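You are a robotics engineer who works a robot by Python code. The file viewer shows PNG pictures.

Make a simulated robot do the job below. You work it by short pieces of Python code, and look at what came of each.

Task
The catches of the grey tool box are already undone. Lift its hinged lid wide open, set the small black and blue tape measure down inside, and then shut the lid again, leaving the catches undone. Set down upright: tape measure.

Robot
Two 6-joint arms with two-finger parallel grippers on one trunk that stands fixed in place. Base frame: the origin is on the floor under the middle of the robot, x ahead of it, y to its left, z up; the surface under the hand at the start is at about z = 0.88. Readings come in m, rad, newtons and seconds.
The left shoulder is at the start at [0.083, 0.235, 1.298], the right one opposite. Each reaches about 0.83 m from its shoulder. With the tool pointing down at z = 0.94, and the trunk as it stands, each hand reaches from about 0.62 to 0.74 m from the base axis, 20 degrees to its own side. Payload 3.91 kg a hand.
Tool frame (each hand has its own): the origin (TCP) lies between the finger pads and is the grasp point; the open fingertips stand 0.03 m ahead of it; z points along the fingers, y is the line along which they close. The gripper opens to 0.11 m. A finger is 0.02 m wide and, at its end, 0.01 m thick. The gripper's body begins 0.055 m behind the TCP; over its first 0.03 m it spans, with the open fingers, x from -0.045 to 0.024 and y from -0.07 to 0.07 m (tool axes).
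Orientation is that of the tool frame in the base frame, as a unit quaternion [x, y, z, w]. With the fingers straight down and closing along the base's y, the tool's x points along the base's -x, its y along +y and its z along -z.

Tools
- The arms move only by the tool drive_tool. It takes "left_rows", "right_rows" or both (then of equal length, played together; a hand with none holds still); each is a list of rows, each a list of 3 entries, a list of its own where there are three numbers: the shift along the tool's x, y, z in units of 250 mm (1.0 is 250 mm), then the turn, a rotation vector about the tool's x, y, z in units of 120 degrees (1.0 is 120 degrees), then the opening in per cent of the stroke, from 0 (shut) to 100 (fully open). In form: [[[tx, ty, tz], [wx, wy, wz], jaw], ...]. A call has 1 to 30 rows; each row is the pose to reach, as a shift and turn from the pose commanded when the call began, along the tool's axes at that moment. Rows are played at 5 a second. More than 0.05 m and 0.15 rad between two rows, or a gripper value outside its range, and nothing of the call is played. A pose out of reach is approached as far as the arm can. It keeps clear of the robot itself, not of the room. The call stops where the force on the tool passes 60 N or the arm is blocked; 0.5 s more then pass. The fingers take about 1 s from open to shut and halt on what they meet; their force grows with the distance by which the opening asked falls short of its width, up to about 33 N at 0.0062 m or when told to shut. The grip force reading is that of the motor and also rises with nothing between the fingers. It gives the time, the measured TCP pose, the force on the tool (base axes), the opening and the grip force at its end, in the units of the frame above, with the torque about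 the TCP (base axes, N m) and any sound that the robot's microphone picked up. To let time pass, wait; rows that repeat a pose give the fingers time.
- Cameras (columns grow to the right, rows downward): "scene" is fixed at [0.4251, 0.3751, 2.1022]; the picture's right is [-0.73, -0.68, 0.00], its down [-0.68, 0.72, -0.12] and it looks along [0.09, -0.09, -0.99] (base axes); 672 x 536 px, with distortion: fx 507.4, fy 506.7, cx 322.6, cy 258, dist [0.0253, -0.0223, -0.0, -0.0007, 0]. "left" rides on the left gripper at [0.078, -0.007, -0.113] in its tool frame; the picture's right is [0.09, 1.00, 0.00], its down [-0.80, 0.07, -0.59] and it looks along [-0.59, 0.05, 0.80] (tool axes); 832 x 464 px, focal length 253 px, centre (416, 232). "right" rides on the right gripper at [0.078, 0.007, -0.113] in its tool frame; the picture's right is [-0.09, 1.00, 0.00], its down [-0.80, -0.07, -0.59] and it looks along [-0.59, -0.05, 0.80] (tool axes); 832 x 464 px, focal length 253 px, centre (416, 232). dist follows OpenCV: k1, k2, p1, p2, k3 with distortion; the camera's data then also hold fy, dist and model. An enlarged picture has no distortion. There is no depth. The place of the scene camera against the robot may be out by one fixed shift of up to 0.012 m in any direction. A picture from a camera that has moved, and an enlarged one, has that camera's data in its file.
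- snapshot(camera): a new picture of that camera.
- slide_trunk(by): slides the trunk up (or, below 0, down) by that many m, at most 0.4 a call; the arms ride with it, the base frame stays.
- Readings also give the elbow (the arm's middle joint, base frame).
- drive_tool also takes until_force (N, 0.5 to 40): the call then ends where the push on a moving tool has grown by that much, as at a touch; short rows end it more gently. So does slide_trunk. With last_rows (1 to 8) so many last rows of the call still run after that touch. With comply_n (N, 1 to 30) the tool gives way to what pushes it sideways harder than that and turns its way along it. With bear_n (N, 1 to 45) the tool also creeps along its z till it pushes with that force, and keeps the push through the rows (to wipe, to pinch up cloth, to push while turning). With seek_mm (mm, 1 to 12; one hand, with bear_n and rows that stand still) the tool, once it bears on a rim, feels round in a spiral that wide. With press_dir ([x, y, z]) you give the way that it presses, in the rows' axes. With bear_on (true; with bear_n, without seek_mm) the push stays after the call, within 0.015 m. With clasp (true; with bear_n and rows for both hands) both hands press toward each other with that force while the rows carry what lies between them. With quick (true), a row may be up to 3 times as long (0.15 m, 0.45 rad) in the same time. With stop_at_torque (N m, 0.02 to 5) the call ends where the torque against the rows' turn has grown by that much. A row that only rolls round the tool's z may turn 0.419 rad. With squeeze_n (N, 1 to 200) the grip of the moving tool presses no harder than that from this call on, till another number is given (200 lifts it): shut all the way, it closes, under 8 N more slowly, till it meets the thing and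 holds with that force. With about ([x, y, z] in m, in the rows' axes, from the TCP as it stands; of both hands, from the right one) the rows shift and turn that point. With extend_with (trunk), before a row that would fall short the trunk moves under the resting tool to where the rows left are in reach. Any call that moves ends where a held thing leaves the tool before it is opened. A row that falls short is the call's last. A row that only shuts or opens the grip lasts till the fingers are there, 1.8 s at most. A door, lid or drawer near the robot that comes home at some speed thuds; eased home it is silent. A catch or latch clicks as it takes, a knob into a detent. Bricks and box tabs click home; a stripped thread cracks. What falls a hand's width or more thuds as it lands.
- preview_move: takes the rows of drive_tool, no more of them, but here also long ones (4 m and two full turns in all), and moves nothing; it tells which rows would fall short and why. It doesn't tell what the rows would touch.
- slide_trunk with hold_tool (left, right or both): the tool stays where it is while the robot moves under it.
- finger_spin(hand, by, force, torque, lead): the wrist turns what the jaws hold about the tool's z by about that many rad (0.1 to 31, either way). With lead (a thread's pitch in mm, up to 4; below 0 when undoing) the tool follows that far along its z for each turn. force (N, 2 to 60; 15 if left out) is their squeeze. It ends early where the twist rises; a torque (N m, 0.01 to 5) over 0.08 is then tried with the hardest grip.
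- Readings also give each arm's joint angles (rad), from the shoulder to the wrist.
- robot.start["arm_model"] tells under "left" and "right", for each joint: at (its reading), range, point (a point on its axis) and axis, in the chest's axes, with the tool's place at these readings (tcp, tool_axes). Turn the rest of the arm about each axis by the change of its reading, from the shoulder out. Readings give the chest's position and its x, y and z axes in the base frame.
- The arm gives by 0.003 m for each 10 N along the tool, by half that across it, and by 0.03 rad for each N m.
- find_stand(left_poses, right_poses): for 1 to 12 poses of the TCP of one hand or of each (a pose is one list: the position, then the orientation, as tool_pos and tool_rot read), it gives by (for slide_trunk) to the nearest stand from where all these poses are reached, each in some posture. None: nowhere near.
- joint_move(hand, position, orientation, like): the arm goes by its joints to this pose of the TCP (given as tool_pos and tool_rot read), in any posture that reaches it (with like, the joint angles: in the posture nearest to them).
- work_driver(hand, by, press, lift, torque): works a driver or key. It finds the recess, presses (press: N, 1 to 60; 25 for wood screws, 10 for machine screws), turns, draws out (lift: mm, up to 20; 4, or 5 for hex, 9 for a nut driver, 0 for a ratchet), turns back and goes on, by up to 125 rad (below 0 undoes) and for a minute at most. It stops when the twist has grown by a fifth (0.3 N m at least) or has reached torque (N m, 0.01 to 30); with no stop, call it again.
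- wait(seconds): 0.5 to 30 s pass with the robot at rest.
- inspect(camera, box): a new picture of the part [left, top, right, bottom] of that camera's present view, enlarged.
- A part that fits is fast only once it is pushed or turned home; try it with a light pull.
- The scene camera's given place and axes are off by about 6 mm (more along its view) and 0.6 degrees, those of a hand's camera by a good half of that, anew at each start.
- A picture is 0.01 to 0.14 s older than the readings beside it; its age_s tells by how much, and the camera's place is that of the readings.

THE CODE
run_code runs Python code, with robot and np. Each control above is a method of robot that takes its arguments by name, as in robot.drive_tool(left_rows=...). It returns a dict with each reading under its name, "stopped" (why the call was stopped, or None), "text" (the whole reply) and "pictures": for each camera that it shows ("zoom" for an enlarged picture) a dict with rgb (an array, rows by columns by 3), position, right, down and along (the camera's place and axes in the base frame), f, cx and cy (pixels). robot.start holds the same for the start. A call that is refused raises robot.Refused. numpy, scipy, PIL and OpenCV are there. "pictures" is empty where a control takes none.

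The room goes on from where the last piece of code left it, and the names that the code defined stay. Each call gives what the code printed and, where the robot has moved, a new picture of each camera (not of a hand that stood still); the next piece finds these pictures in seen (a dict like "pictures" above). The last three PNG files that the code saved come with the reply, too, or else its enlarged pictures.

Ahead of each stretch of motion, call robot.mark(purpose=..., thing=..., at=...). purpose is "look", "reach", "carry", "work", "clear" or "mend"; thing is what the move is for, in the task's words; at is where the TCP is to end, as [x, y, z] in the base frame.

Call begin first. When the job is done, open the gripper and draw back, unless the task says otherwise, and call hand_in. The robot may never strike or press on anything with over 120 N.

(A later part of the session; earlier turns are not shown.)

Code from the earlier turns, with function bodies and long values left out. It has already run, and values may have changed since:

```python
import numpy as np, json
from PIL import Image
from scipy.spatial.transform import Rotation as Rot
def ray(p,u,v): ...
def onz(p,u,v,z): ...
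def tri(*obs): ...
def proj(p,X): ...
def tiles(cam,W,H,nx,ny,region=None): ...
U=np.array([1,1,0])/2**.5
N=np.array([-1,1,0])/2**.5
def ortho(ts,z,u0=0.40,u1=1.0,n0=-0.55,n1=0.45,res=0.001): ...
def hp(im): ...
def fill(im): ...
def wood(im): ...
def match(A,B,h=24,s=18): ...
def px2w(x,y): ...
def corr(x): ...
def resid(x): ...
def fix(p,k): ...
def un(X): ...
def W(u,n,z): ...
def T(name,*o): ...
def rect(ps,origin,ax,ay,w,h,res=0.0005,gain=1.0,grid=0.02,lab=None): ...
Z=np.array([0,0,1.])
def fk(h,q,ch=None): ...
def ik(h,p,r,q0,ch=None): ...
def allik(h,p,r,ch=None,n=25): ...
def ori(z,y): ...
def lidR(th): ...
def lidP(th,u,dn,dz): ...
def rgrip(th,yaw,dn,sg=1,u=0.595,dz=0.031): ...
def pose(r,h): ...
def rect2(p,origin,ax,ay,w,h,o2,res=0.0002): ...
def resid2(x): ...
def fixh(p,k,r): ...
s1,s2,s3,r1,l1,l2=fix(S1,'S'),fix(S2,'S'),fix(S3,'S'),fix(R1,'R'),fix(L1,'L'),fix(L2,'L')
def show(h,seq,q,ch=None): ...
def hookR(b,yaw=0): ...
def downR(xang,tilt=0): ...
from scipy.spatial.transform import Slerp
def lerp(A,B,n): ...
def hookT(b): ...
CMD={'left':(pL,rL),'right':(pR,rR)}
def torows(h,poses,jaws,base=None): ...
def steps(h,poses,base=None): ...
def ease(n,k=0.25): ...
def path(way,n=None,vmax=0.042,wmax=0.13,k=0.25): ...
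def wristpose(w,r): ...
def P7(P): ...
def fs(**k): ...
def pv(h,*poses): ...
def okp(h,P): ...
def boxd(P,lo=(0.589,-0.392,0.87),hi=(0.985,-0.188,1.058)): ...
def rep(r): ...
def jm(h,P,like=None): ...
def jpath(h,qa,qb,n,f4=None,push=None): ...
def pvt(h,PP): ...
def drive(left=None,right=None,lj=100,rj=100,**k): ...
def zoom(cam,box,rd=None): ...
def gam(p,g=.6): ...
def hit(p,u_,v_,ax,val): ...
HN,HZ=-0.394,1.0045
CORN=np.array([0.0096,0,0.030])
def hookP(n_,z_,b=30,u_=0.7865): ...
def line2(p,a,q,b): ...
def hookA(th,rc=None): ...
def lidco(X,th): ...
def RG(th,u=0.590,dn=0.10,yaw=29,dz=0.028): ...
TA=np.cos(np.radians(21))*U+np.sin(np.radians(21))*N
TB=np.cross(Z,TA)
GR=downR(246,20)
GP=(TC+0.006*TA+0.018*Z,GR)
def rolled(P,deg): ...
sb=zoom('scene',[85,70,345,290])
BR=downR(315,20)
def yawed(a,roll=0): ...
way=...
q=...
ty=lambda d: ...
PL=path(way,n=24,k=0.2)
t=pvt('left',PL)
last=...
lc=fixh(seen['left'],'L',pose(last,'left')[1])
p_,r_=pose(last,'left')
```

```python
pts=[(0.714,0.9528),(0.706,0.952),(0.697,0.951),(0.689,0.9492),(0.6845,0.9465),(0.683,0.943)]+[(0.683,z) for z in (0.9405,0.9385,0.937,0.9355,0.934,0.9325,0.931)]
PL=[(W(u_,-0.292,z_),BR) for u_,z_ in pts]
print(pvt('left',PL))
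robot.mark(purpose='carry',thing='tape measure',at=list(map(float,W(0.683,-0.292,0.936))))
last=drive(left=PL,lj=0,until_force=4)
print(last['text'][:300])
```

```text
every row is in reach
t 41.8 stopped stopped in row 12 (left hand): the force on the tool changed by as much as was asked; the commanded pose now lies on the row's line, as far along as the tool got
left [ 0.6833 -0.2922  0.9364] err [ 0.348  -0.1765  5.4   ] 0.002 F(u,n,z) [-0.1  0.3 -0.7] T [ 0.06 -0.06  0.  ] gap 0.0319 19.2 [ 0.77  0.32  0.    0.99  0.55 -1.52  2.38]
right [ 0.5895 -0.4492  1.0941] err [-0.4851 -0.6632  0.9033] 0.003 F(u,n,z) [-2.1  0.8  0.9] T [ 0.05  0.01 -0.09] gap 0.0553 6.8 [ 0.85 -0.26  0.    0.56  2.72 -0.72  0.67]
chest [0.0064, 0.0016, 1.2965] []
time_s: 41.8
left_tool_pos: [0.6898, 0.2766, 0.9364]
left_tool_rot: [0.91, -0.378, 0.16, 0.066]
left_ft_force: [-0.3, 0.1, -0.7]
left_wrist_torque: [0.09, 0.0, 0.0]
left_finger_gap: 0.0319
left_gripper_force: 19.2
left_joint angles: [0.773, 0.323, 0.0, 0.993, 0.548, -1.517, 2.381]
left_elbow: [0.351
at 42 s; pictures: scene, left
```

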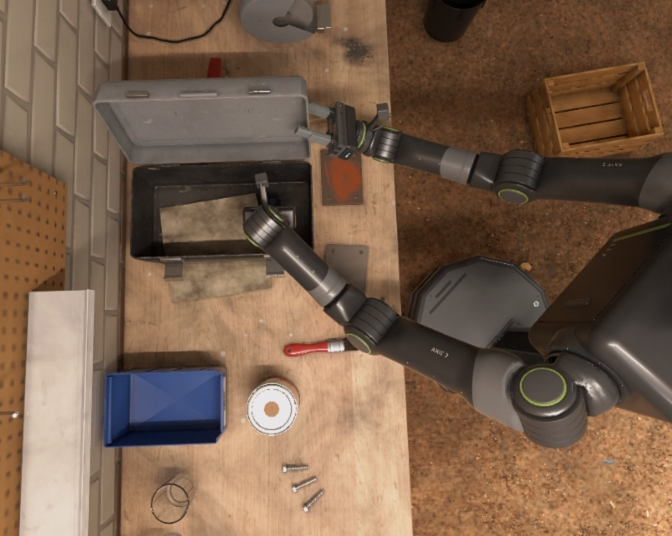

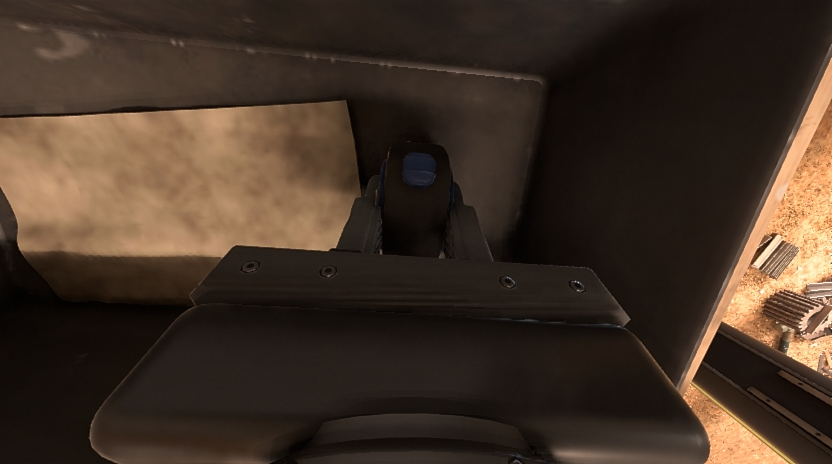

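```python
c0=CMD['left']
WAIT=hookA(36,0.234)
sl=Slerp([0,1],Rot.concatenate([c0[1],WAIT[1]]))
way=[c0,(c0[0]+W(0,0.004,0.06),c0[1]),(W(0.70,-0.265,1.07),sl(0.2)),(W(0.75,-0.205,1.135),sl(0.7)),WAIT]
mv=path(way,n=14,k=0.3)
PL=[c0]+mv; jl=[58]+list(np.interp(np.arange(14),[0,6,11],[58,58,22]))
print(steps('left',PL)); t=pvt('left',PL); print(t)
if 'every row' in t:
    robot.mark(purpose='clear',thing='tape measure',at=list(map(float,WAIT[0])))
    last=drive(left=[c0,c0]+PL,lj=[58,58]+jl)
    sb=zoom('scene',[215,160,325,270]); Image.fromarray(gam(sb,.5)).save('a.png')
    Image.fromarray(gam(seen['left'] if False else last['pictures']['left'],.5)).save('b.png')
```

```text
(np.float64(0.02987571635301154), 0.07902462445761124)
every row is in reach
t 46.4 stopped None
left [ 0.7856 -0.1749  1.1557] err [-0.9044  1.0068  0.7787] 0.004 F(u,n,z) [-0.1  0.1 -0.6] T [-0.03  0.01  0.  ] gap 0.0236 0.1 [ 0.8   0.86  0.    1.12  1.37 -1.48  2.32]
right [ 0.5896 -0.4492  1.0941] err [-0.4144 -0.5925  0.9033] 0.002 F(u,n,z) [-0.9  1.8 -0.2] T [0.06 0.05 0.03] gap 0.0553 6.4 [ 0.85 -0.26  0.    0.56  2.72 -0.72  0.68]
chest [0.0054, 0.0026, 1.2974] []
Traceback (most recent call last):
  File "code42", line 13, in <module>
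    Image.fromarray(gam(seen['left'] if False else last['pictures']['left'],.5)).save('b.png')
                                                   ~~~~~~~~~~~~~~~~^^^^^^^^
KeyError: 'left'
at 46 s; pictures: scene, left, a.png
```

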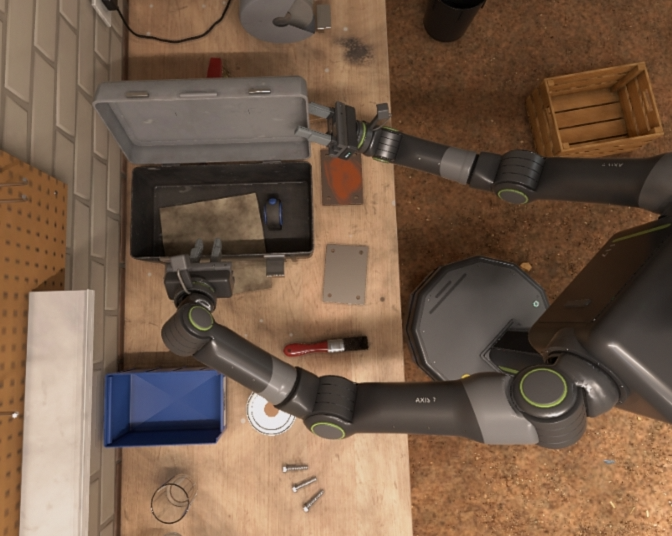

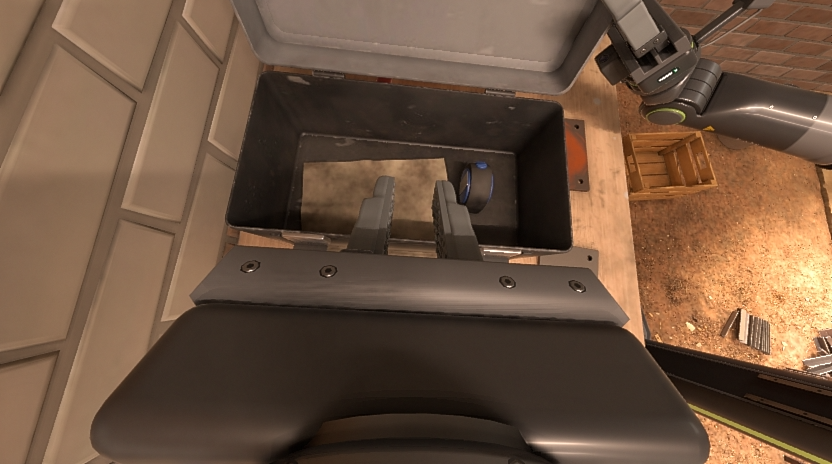

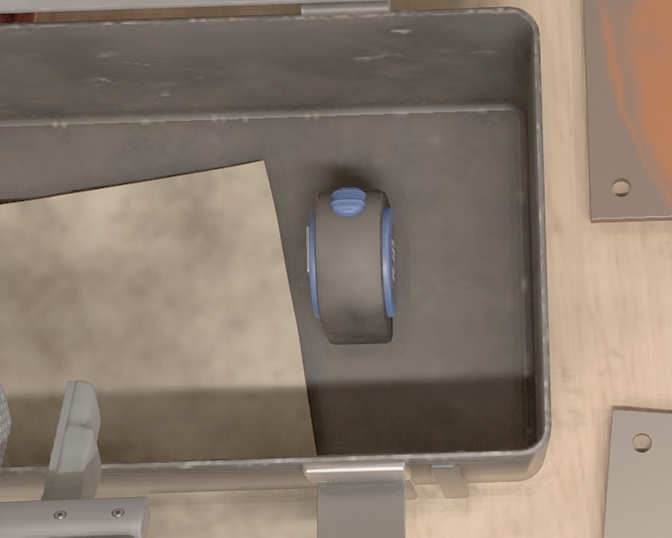

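```python
PR=[RG(t) for t in 106+(38.3-106)*ease(19,0.3)]
t=pvt('right',PR); print(t,steps('right',PR))
if 'every row' in t:
    robot.mark(purpose='work',thing='lid of the grey tool box',at=list(map(float,PR[-1][0])))
    last=drive(right=PR,rj=0)
    lz=zoom('left',[355,110,480,230]); sz=zoom('scene',[150,200,310,290])
    Image.fromarray(gam(lz)).save('a.png'); Image.fromarray(gam(sz)).save('b.png')
    Image.fromarray(np.vstack([rect([p],W(0.72,-0.22,1.0045),-U,N,0.16,0.09,res=0.0002,gain=1.6,grid=0.01) for p in (s1,sz)])).save('c.png')
```

```text
every row is in reach (np.float64(0.009167424680048301), 0.08830769196151647)
t 50.5 stopped None
left [ 0.7854 -0.1752  1.1554] err [-1.1165  0.7946  0.4787] 0.004 F(u,n,z) [-0.6 -0.4  0.1] T [0.02 0.04 0.01] gap 0.0236 0.1 [ 0.8   0.86  0.    1.12  1.37 -1.48  2.32]
right [ 0.5887 -0.3344  1.0868] err [-1.3336 -1.5146 -1.6516] 0.008 F(u,n,z) [ 1.1  0.9 -1.9] T [-0.15 -0.02 -0.04] gap 0.0553 6.4 [ 0.77 -0.3   0.    0.78  1.86 -0.87  0.27]
chest [0.0062, 0.0043, 1.2966] []
at 51 s; pictures: scene, right, a.png, b.png, c.png
```

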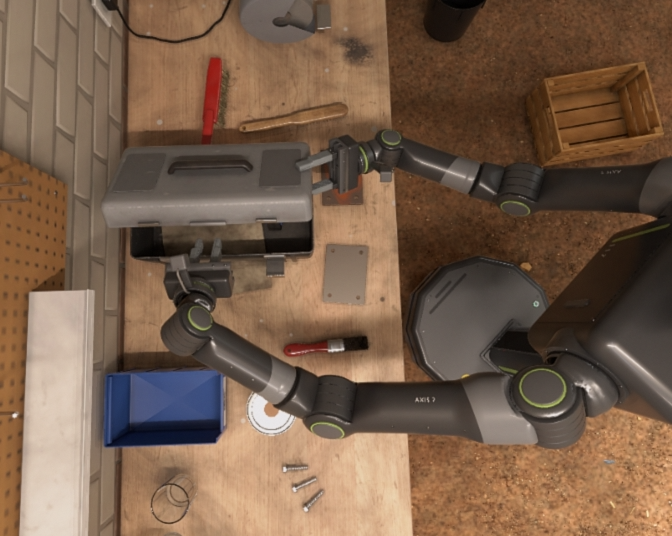

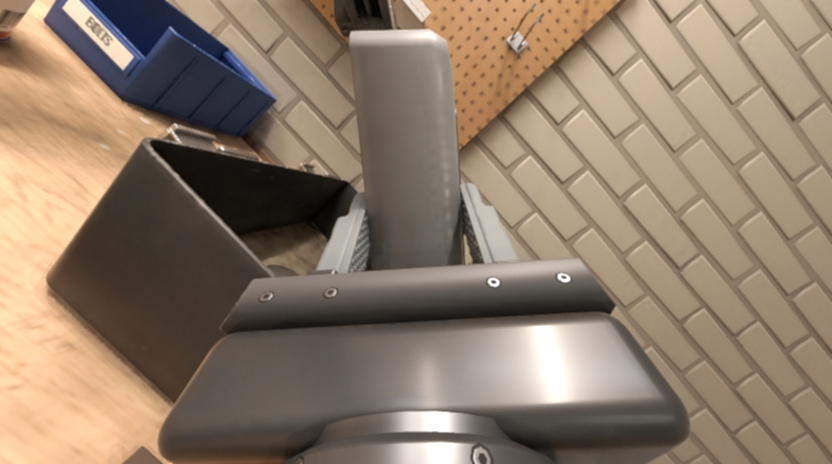

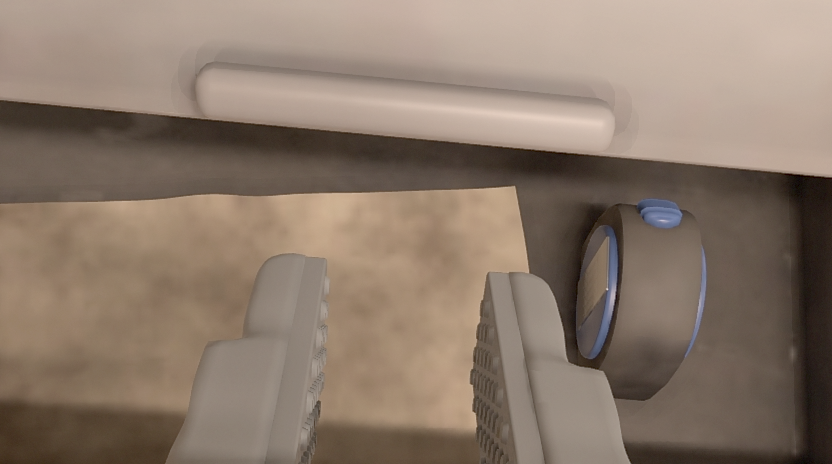

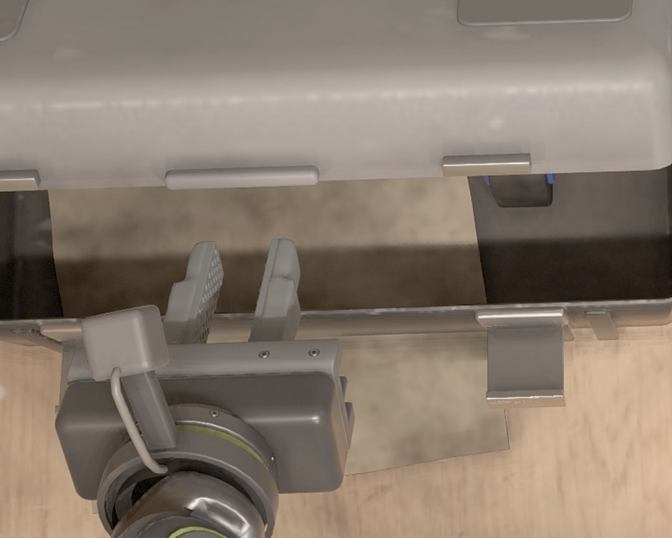

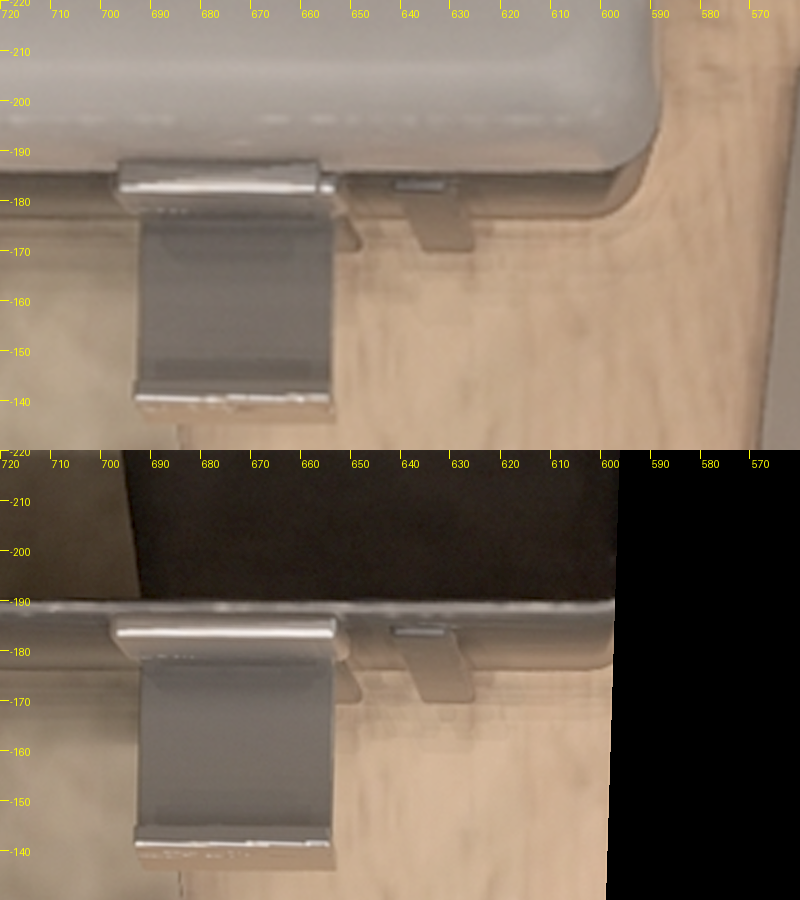

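```python
def lipang(p,u_,v_,R=0.2110):
    o,d=map(un,ray(p,u_,v_)); o2=o[1:]-[HN,HZ]; d2=d[1:]
    t=np.roots([d2@d2,2*o2@d2,o2@o2-R*R]).min(); X=o2+t*d2
    return np.degrees(np.arctan2(X[1],X[0])),o[0]+t*d[0]
print(lipang(lz,196,89),lipang(lz,615,126),lipang(sz,165,180),lipang(sz,319,174))
def corner(rd):
    p_,r_=pose(rd,'left'); c=un(p_+r_.apply(CORN)); return np.hypot(c[1]-HN,c[2]-HZ),np.degrees(np.arctan2(c[2]-HZ,c[1]-HN))
print(corner(last))
CMD['left']=(CMD['left'][0]+W(-0.0008,0.0006,0.0004),CMD['left'][1])
thl=np.mean([lipang(lz,196,89)[0],lipang(lz,615,126)[0]])-1.9; print('lid',thl)
assert 37<thl<40
PL=[hookA(thl-2.0,0.230),hookA(thl-1.8,0.223),hookA(thl-1.6,0.216),hookA(thl-1.3,0.2112),hookA(thl-0.8,0.2090),hookA(thl-0.2,0.2083),hookA(thl+0.1,0.2081)]
robot.mark(purpose='reach',thing='lid of the grey tool box',at=list(map(float,PL[-1][0])))
last=drive(left=PL,lj=22); print(corner(last))
lz=zoom('left',[355,140,480,230]); Image.fromarray(gam(lz)).save('a.png')
```

```text
(np.float64(40.16290509604674), np.float64(0.8211868965811256)) (np.float64(40.188859011557874), np.float64(0.7518989383225086)) (np.float64(40.189819282673085), np.float64(0.8216555867074083)) (np.float64(40.319659671882334), np.float64(0.7517267600126971))
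(np.float64(0.23490972574793637), np.float64(35.96348030272695))
lid 38.27588205380231
t 52.6 stopped None
left [ 0.7869 -0.2026  1.1462] err [ 0.4391 -0.2932 -0.7639] 0.010 F(u,n,z) [-0.1  0.9 -0.3] T [ 0.01 -0.01  0.02] gap 0.0236 0.0 [ 0.85  0.79  0.    1.06  1.29 -1.47  2.31]
right [ 0.5887 -0.3349  1.0871] err [-1.2629 -2.0096 -1.3516] 0.003 F(u,n,z) [-0.1  1.8 -4. ] T [ 0.06  0.01 -0.06] gap 0.0553 6.4 [ 0.77 -0.3   0.    0.78  1.86 -0.87  0.27]
chest [0.0066, 0.0041, 1.2966] []
(np.float64(0.20745359063395838), np.float64(38.32570679253118))
at 53 s; pictures: scene, left, a.png
```

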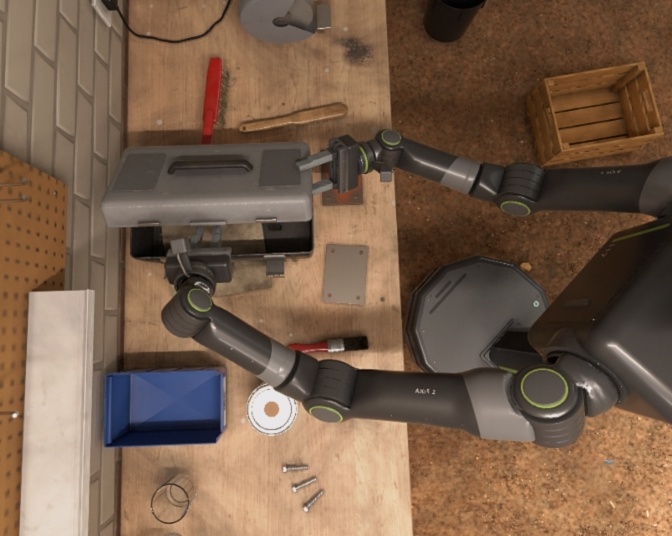

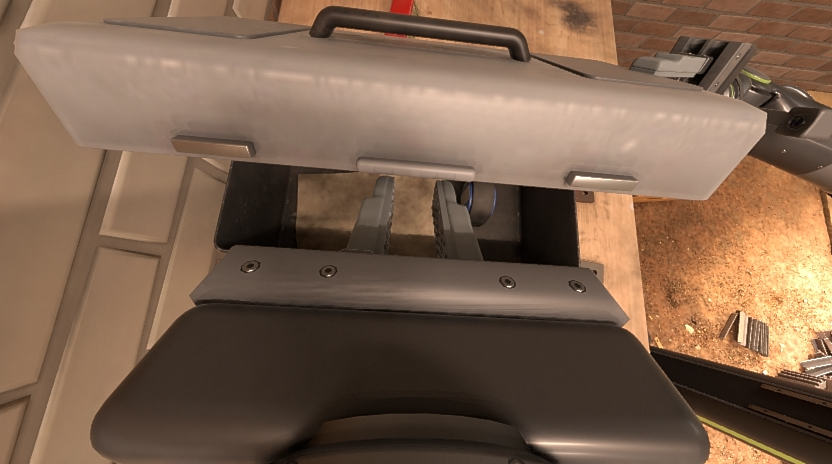

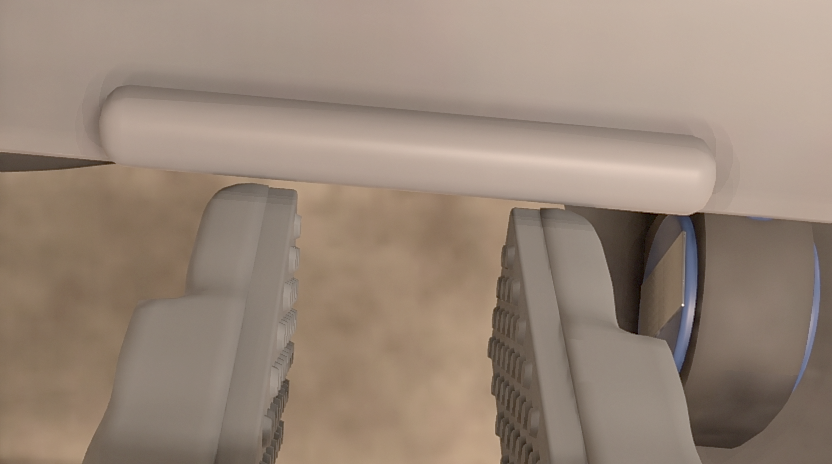

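```python
PL=[hookA(thl+0.3,0.2086),hookA(thl+0.55,0.2086),hookA(thl+0.6,0.2086),hookA(thl+0.6,0.2086)]
robot.mark(purpose='work',thing='lid of the grey tool box',at=list(map(float,PL[-1][0])))
last=drive(left=PL,right=[CMD['right']]*4,lj=22,rj=[0,0,76,76]); print(corner(last))
lz=zoom('left',[355,140,480,230]); Image.fromarray(gam(lz)).save('a.png')
```

```text
t 54.5 stopped None
left [ 0.7873 -0.2034  1.1487] err [ 0.7927 -0.2883 -0.0786] 0.009 F(u,n,z) [ 0.4  1.4 -0.9] T [ 0.08 -0.05 -0.02] gap 0.0237 0.1 [ 0.85  0.79  0.    1.06  1.29 -1.47  2.31]
right [ 0.5877 -0.3347  1.0881] err [-2.3236 -1.7975 -0.3516] 0.005 F(u,n,z) [-0.3 -0.6  0.2] T [-0.03  0.01  0.01] gap 0.0841 0.0 [ 0.77 -0.3   0.    0.79  1.85 -0.87  0.28]
chest [0.0061, 0.0041, 1.2966] []
(np.float64(0.2083724898342909), np.float64(38.95962041008626))
at 55 s; pictures: scene, right, a.png
```

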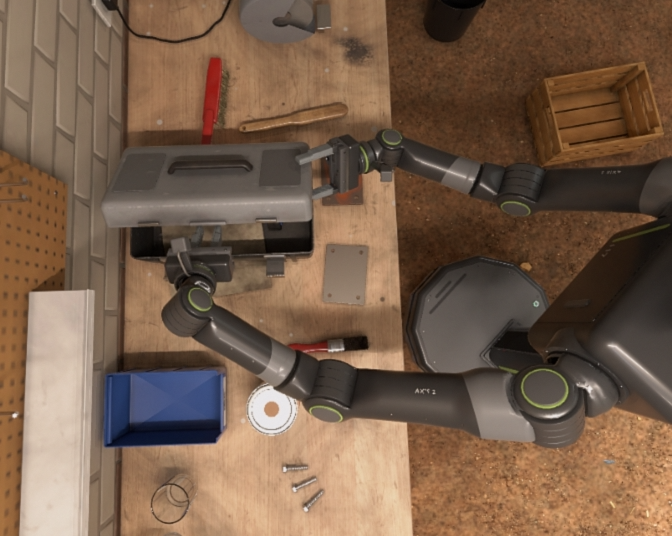

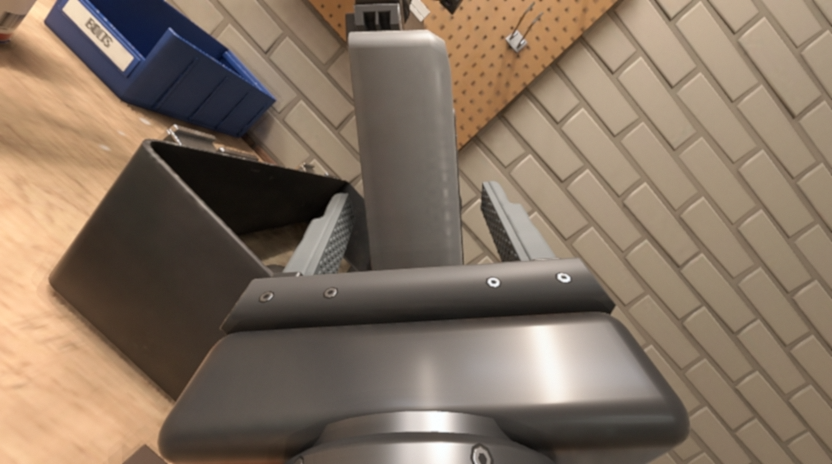

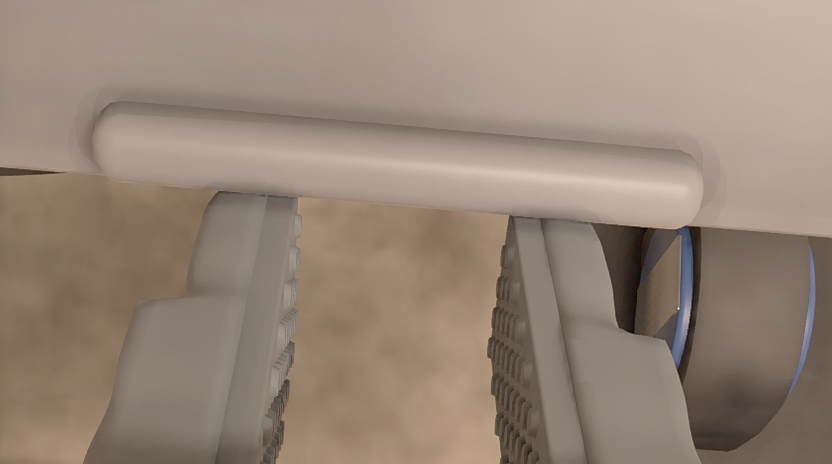

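```python
endR=RG(39,u=0.495,dn=0.045,yaw=31)
mvR=path([CMD['right'],RG(38.3,u=0.55,dn=0.076,yaw=31),endR],n=9,k=0.3)
t0=thl+0.6
ths=[t0]*5+list(t0+(3.0-t0)*np.cumsum([1,2,3,4,4.5,4.5,4.5,4,3.4,2.8,2.2,1.6])/37.5)+[1.9,1.1,0.5,0.0,-0.5,-1.0]
PL=[hookA(t,0.2085) for t in ths]
PR=mvR+[endR]*(len(PL)-len(mvR)); jr=np.interp(np.arange(len(PL)),[0,4,8],[76,76,100])
t=robot.preview_move(left_rows=torows('left',PL,22),right_rows=torows('right',PR,jr))['text']; print(t,steps('left',PL),steps('right',PR),[round(float(un(p[0])[0]),3) for p in mvR])
if 'every row' in t:
    robot.mark(purpose='work',thing='lid of the grey tool box',at=list(map(float,PL[-1][0])))
    last=drive(left=PL,right=PR,lj=22,rj=jr); print(corner(last)); print([k for k in last])
    lz=zoom('left',[140,110,660,270]); rz2=zoom('right',[100,30,460,290])
    Image.fromarray(gam(lz)).save('a.png')
    Image.fromarray(rect([rz2],W(0.587,-0.44,1.10),N,-Z,0.28,0.24,res=0.0003,gain=1.8,grid=0.01)).save('c.png')
```

```text
every row is in reach (np.float64(0.016443648159354285), 0.024795629650281772) (np.float64(0.017361734237790312), 0.014389976100673003) [0.587, 0.579, 0.565, 0.55, 0.535, 0.52, 0.506, 0.498, 0.495]
t 59.8 stopped None
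left [ 0.7872 -0.1551  1.0074] err [ 0.6513 -0.3882 -0.1473] 0.006 F(u,n,z) [0.6 0.1 0.5] T [-0.    0.04  0.02] gap 0.0238 0.1 [ 0.57  0.77  0.    0.91  1.64 -1.19  1.87]
right [ 0.4913 -0.3782  1.0559] err [-3.7022 -1.5113  1.3205] 0.007 F(u,n,z) [ 0.6 -0.1  0.3] T [ 0.01  0.01 -0.05] gap 0.1098 0.0 [ 0.53 -0.19  0.    1.08  1.82 -1.04  0.42]
chest [0.0059, 0.0037, 1.2977] []
(np.float64(0.20811085961014908), np.float64(-1.0380259809661163))
['stopped', 'text', 'time_s', 'left_tool_pos', 'left_tool_rot', 'left_ft_force', 'left_wrist_torque', 'left_finger_gap', 'left_gripper_force', 'left_joint angles', 'left_elbow', 'right_tool_pos', 'right_tool_rot', 'right_ft_force', 'right_wrist_torque', 'right_finger_gap', 'right_gripper_force', 'right_joint angles', 'right_elbow', "left joints allow a turn about the tool's z of", "right joints allow a turn about the tool's z of", 'trunk travel left (down, up)', 'chest position', 'chest axes', 'pictures']
at 60 s; pictures: scene, right, left, a.png, c.png
```

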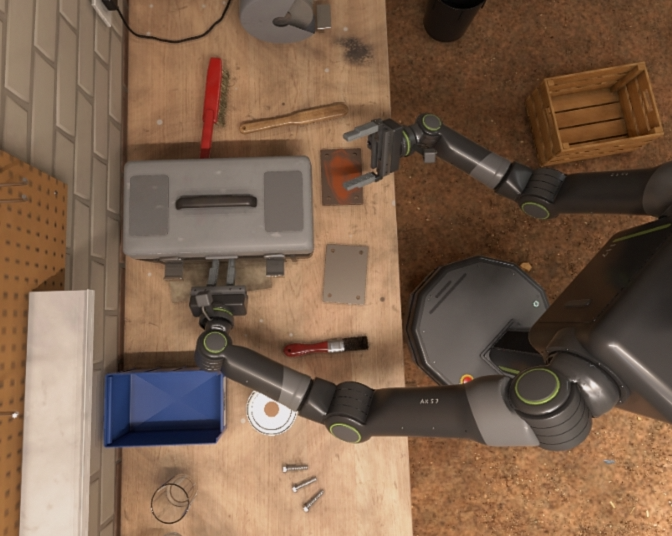

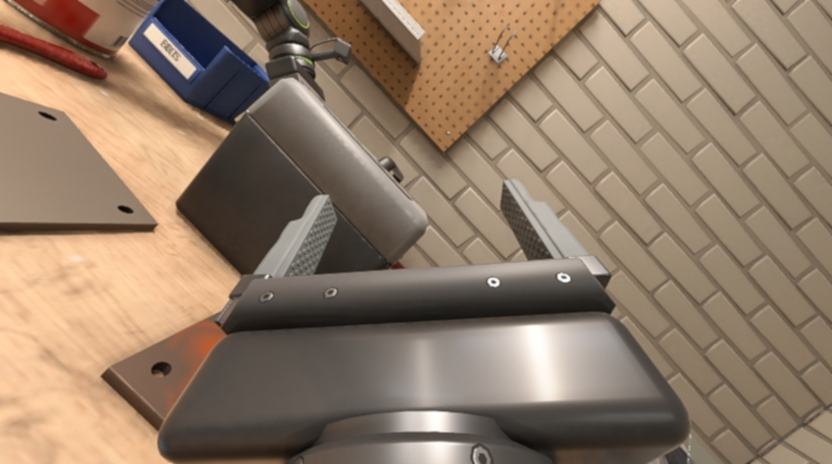

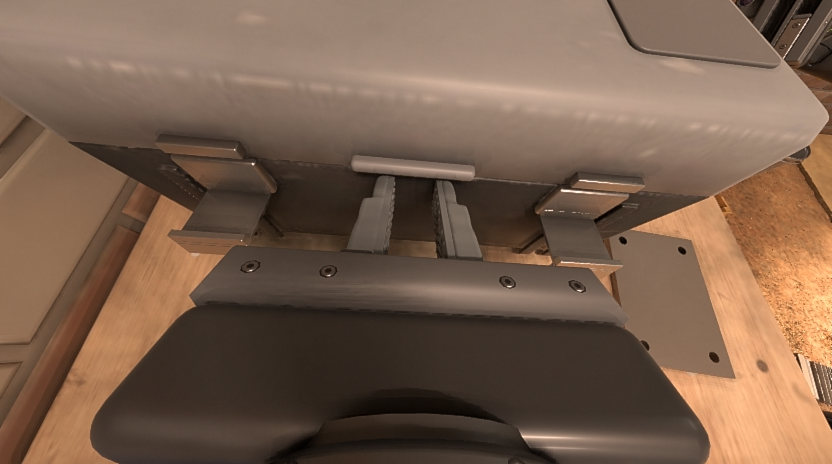

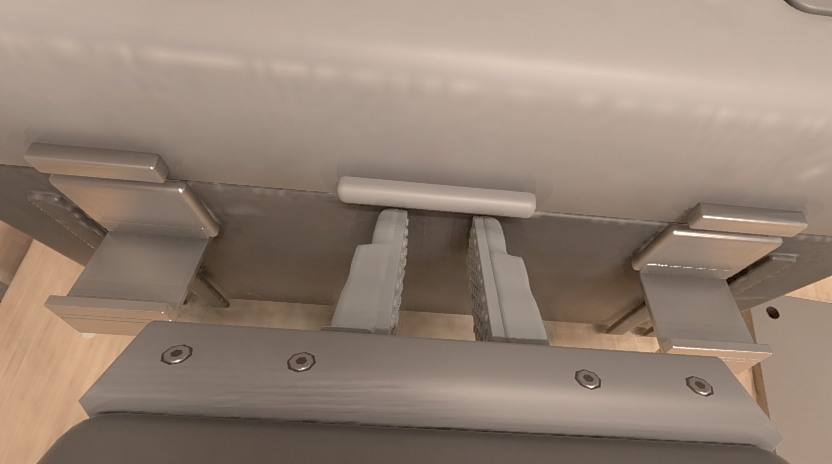

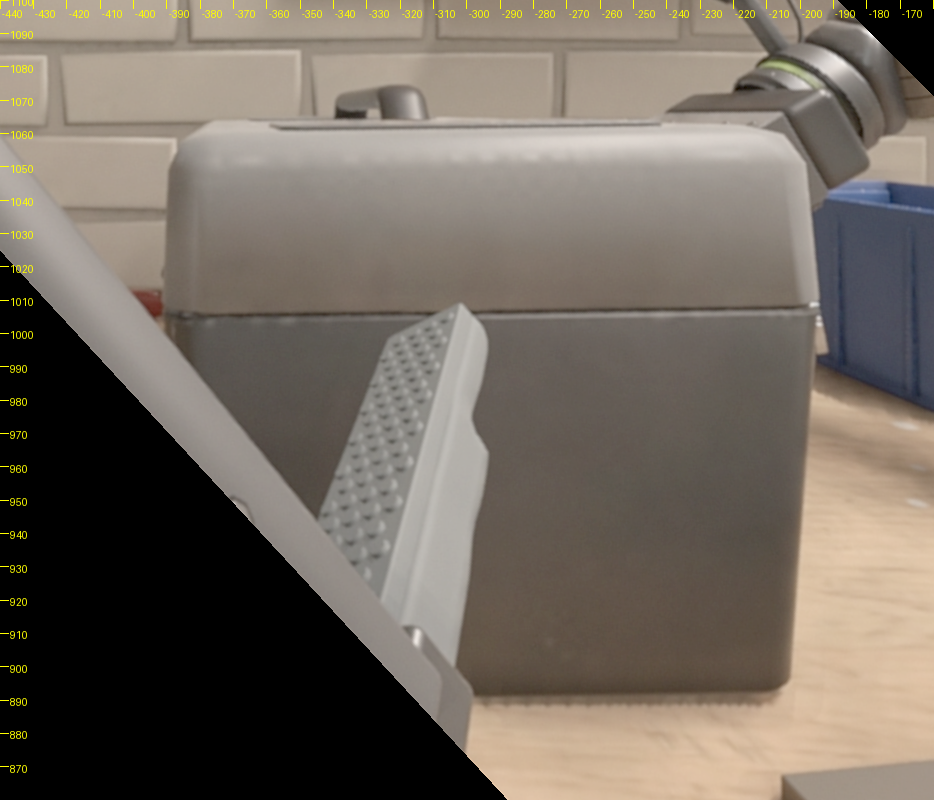

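```python
c0=CMD['left']
endL=(W(0.765,-0.05,1.10),c0[1])
PL=path([c0,(c0[0]+W(0,0.022,0.001),c0[1]),(c0[0]+W(-0.005,0.06,0.035),c0[1]),endL],n=10,k=0.35)
jl=np.interp(np.arange(10),[0,3,8],[22,22,100])
t=pvt('left',PL); print(t)
if 'every row' in t:
    robot.mark(purpose='clear',thing='lid of the grey tool box',at=list(map(float,endL[0])))
    last=drive(left=PL,lj=jl)
    now=robot.snapshot(camera='scene')['pictures']['scene']['rgb']
    Image.fromarray(np.hstack([robot.start['pictures']['scene']['rgb'][:,80:430],now[:,80:430]])).resize((1400,1072)).save('a.png')
    Image.fromarray(gam(zoom('left',[200,100,640,260]))).save('b.png')
```

```text
every row is in reach
t 62.3 stopped None
left [ 0.7648 -0.0494  1.0984] err [-0.1933  0.6439 -1.6   ] 0.005 F(u,n,z) [0.2 0.6 1.1] T [-0.03  0.01 -0.01] gap 0.1097 0.1 [ 0.32  1.11  0.    1.26  1.96 -1.16  2.04]
right [ 0.4916 -0.3772  1.0548] err [-3.4194 -0.5214  0.2205] 0.007 F(u,n,z) [-0.6 -1.   0.8] T [-0.02 -0.04  0.  ] gap 0.1098 0.0 [ 0.54 -0.19  0.    1.07  1.83 -1.04  0.41]
chest [0.0046, 0.0043, 1.2972] []
at 62 s; pictures: scene, left, a.png, b.png
```

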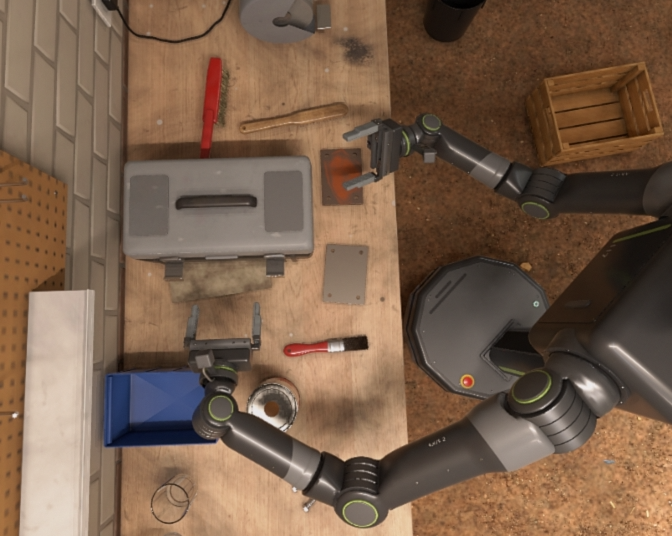

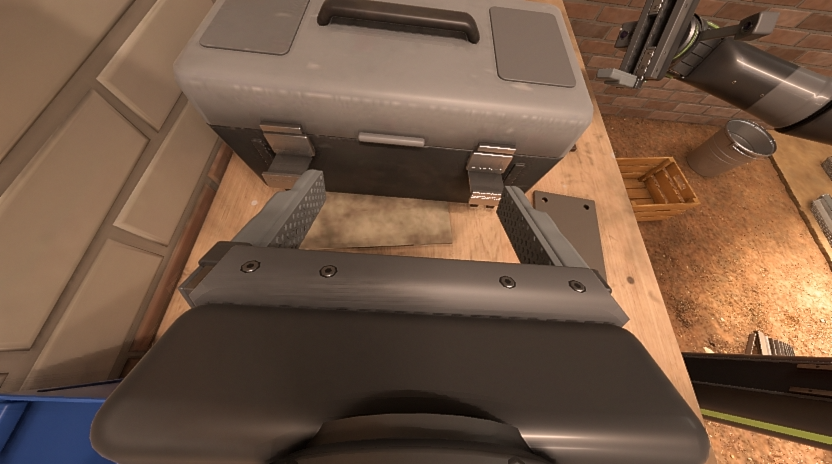

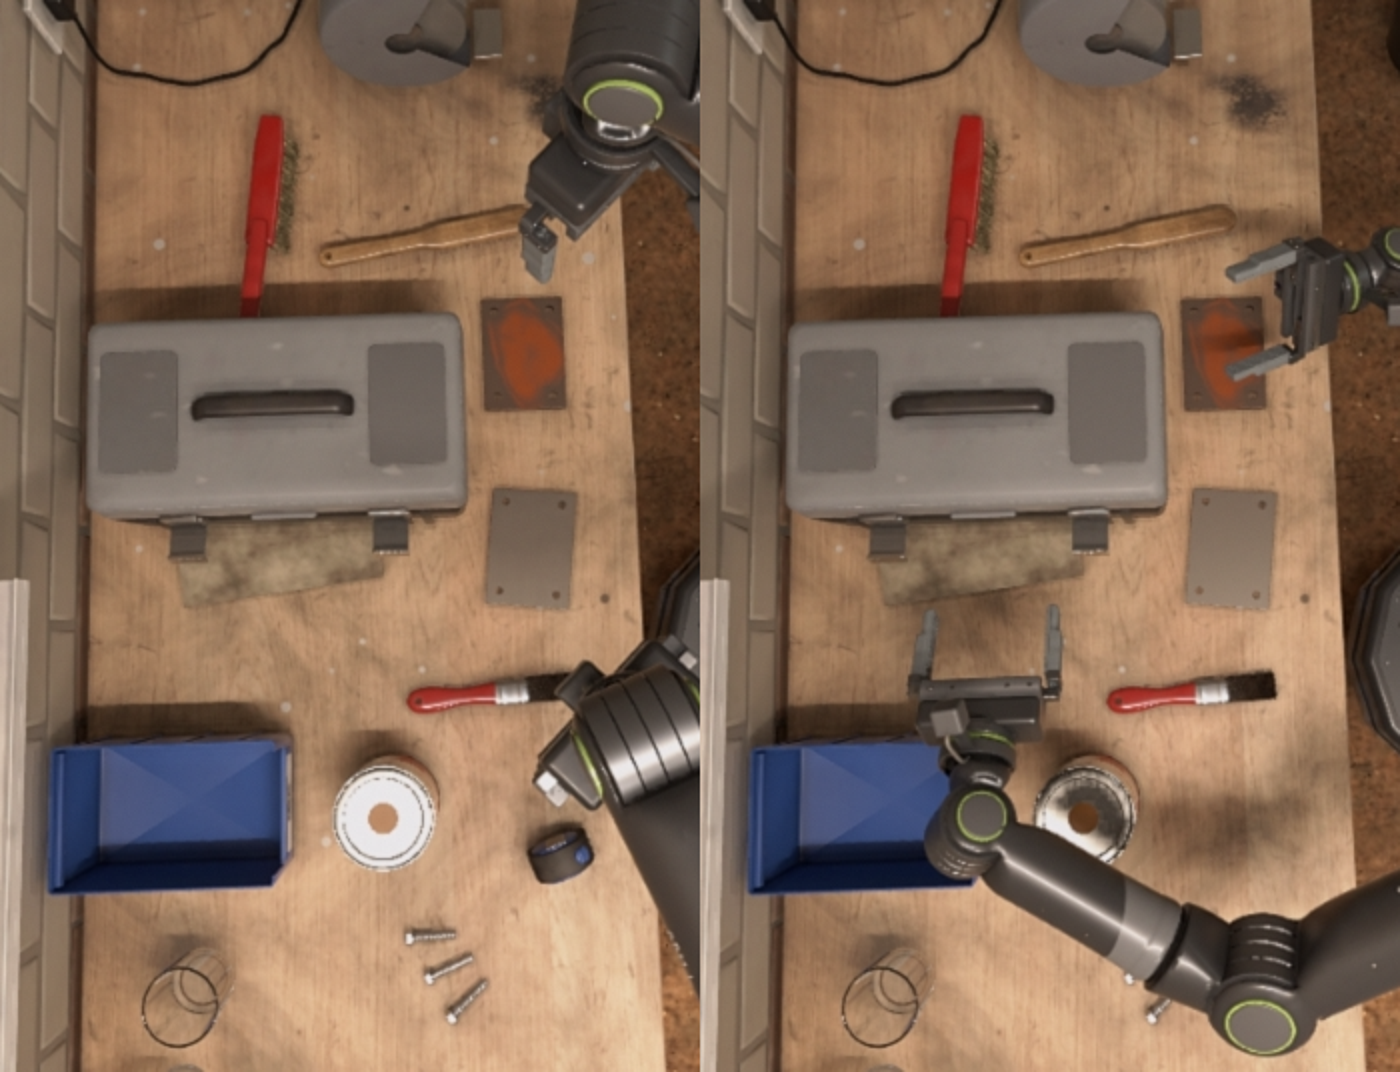

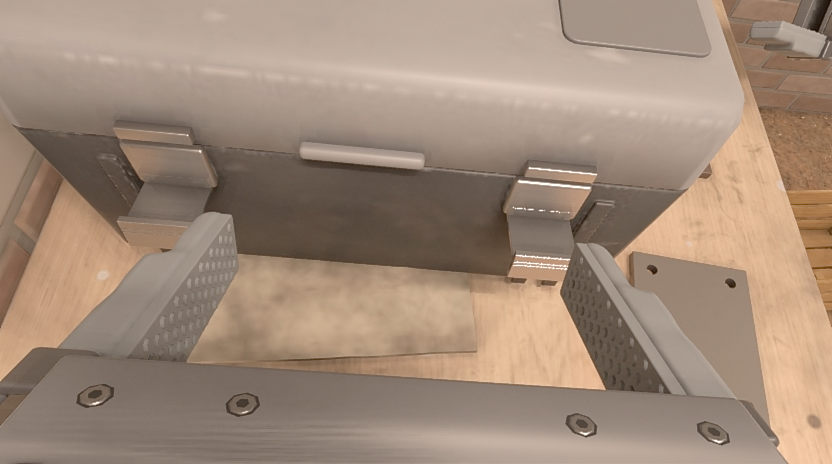

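Request:
hand_in()

```text
Handed in.
```

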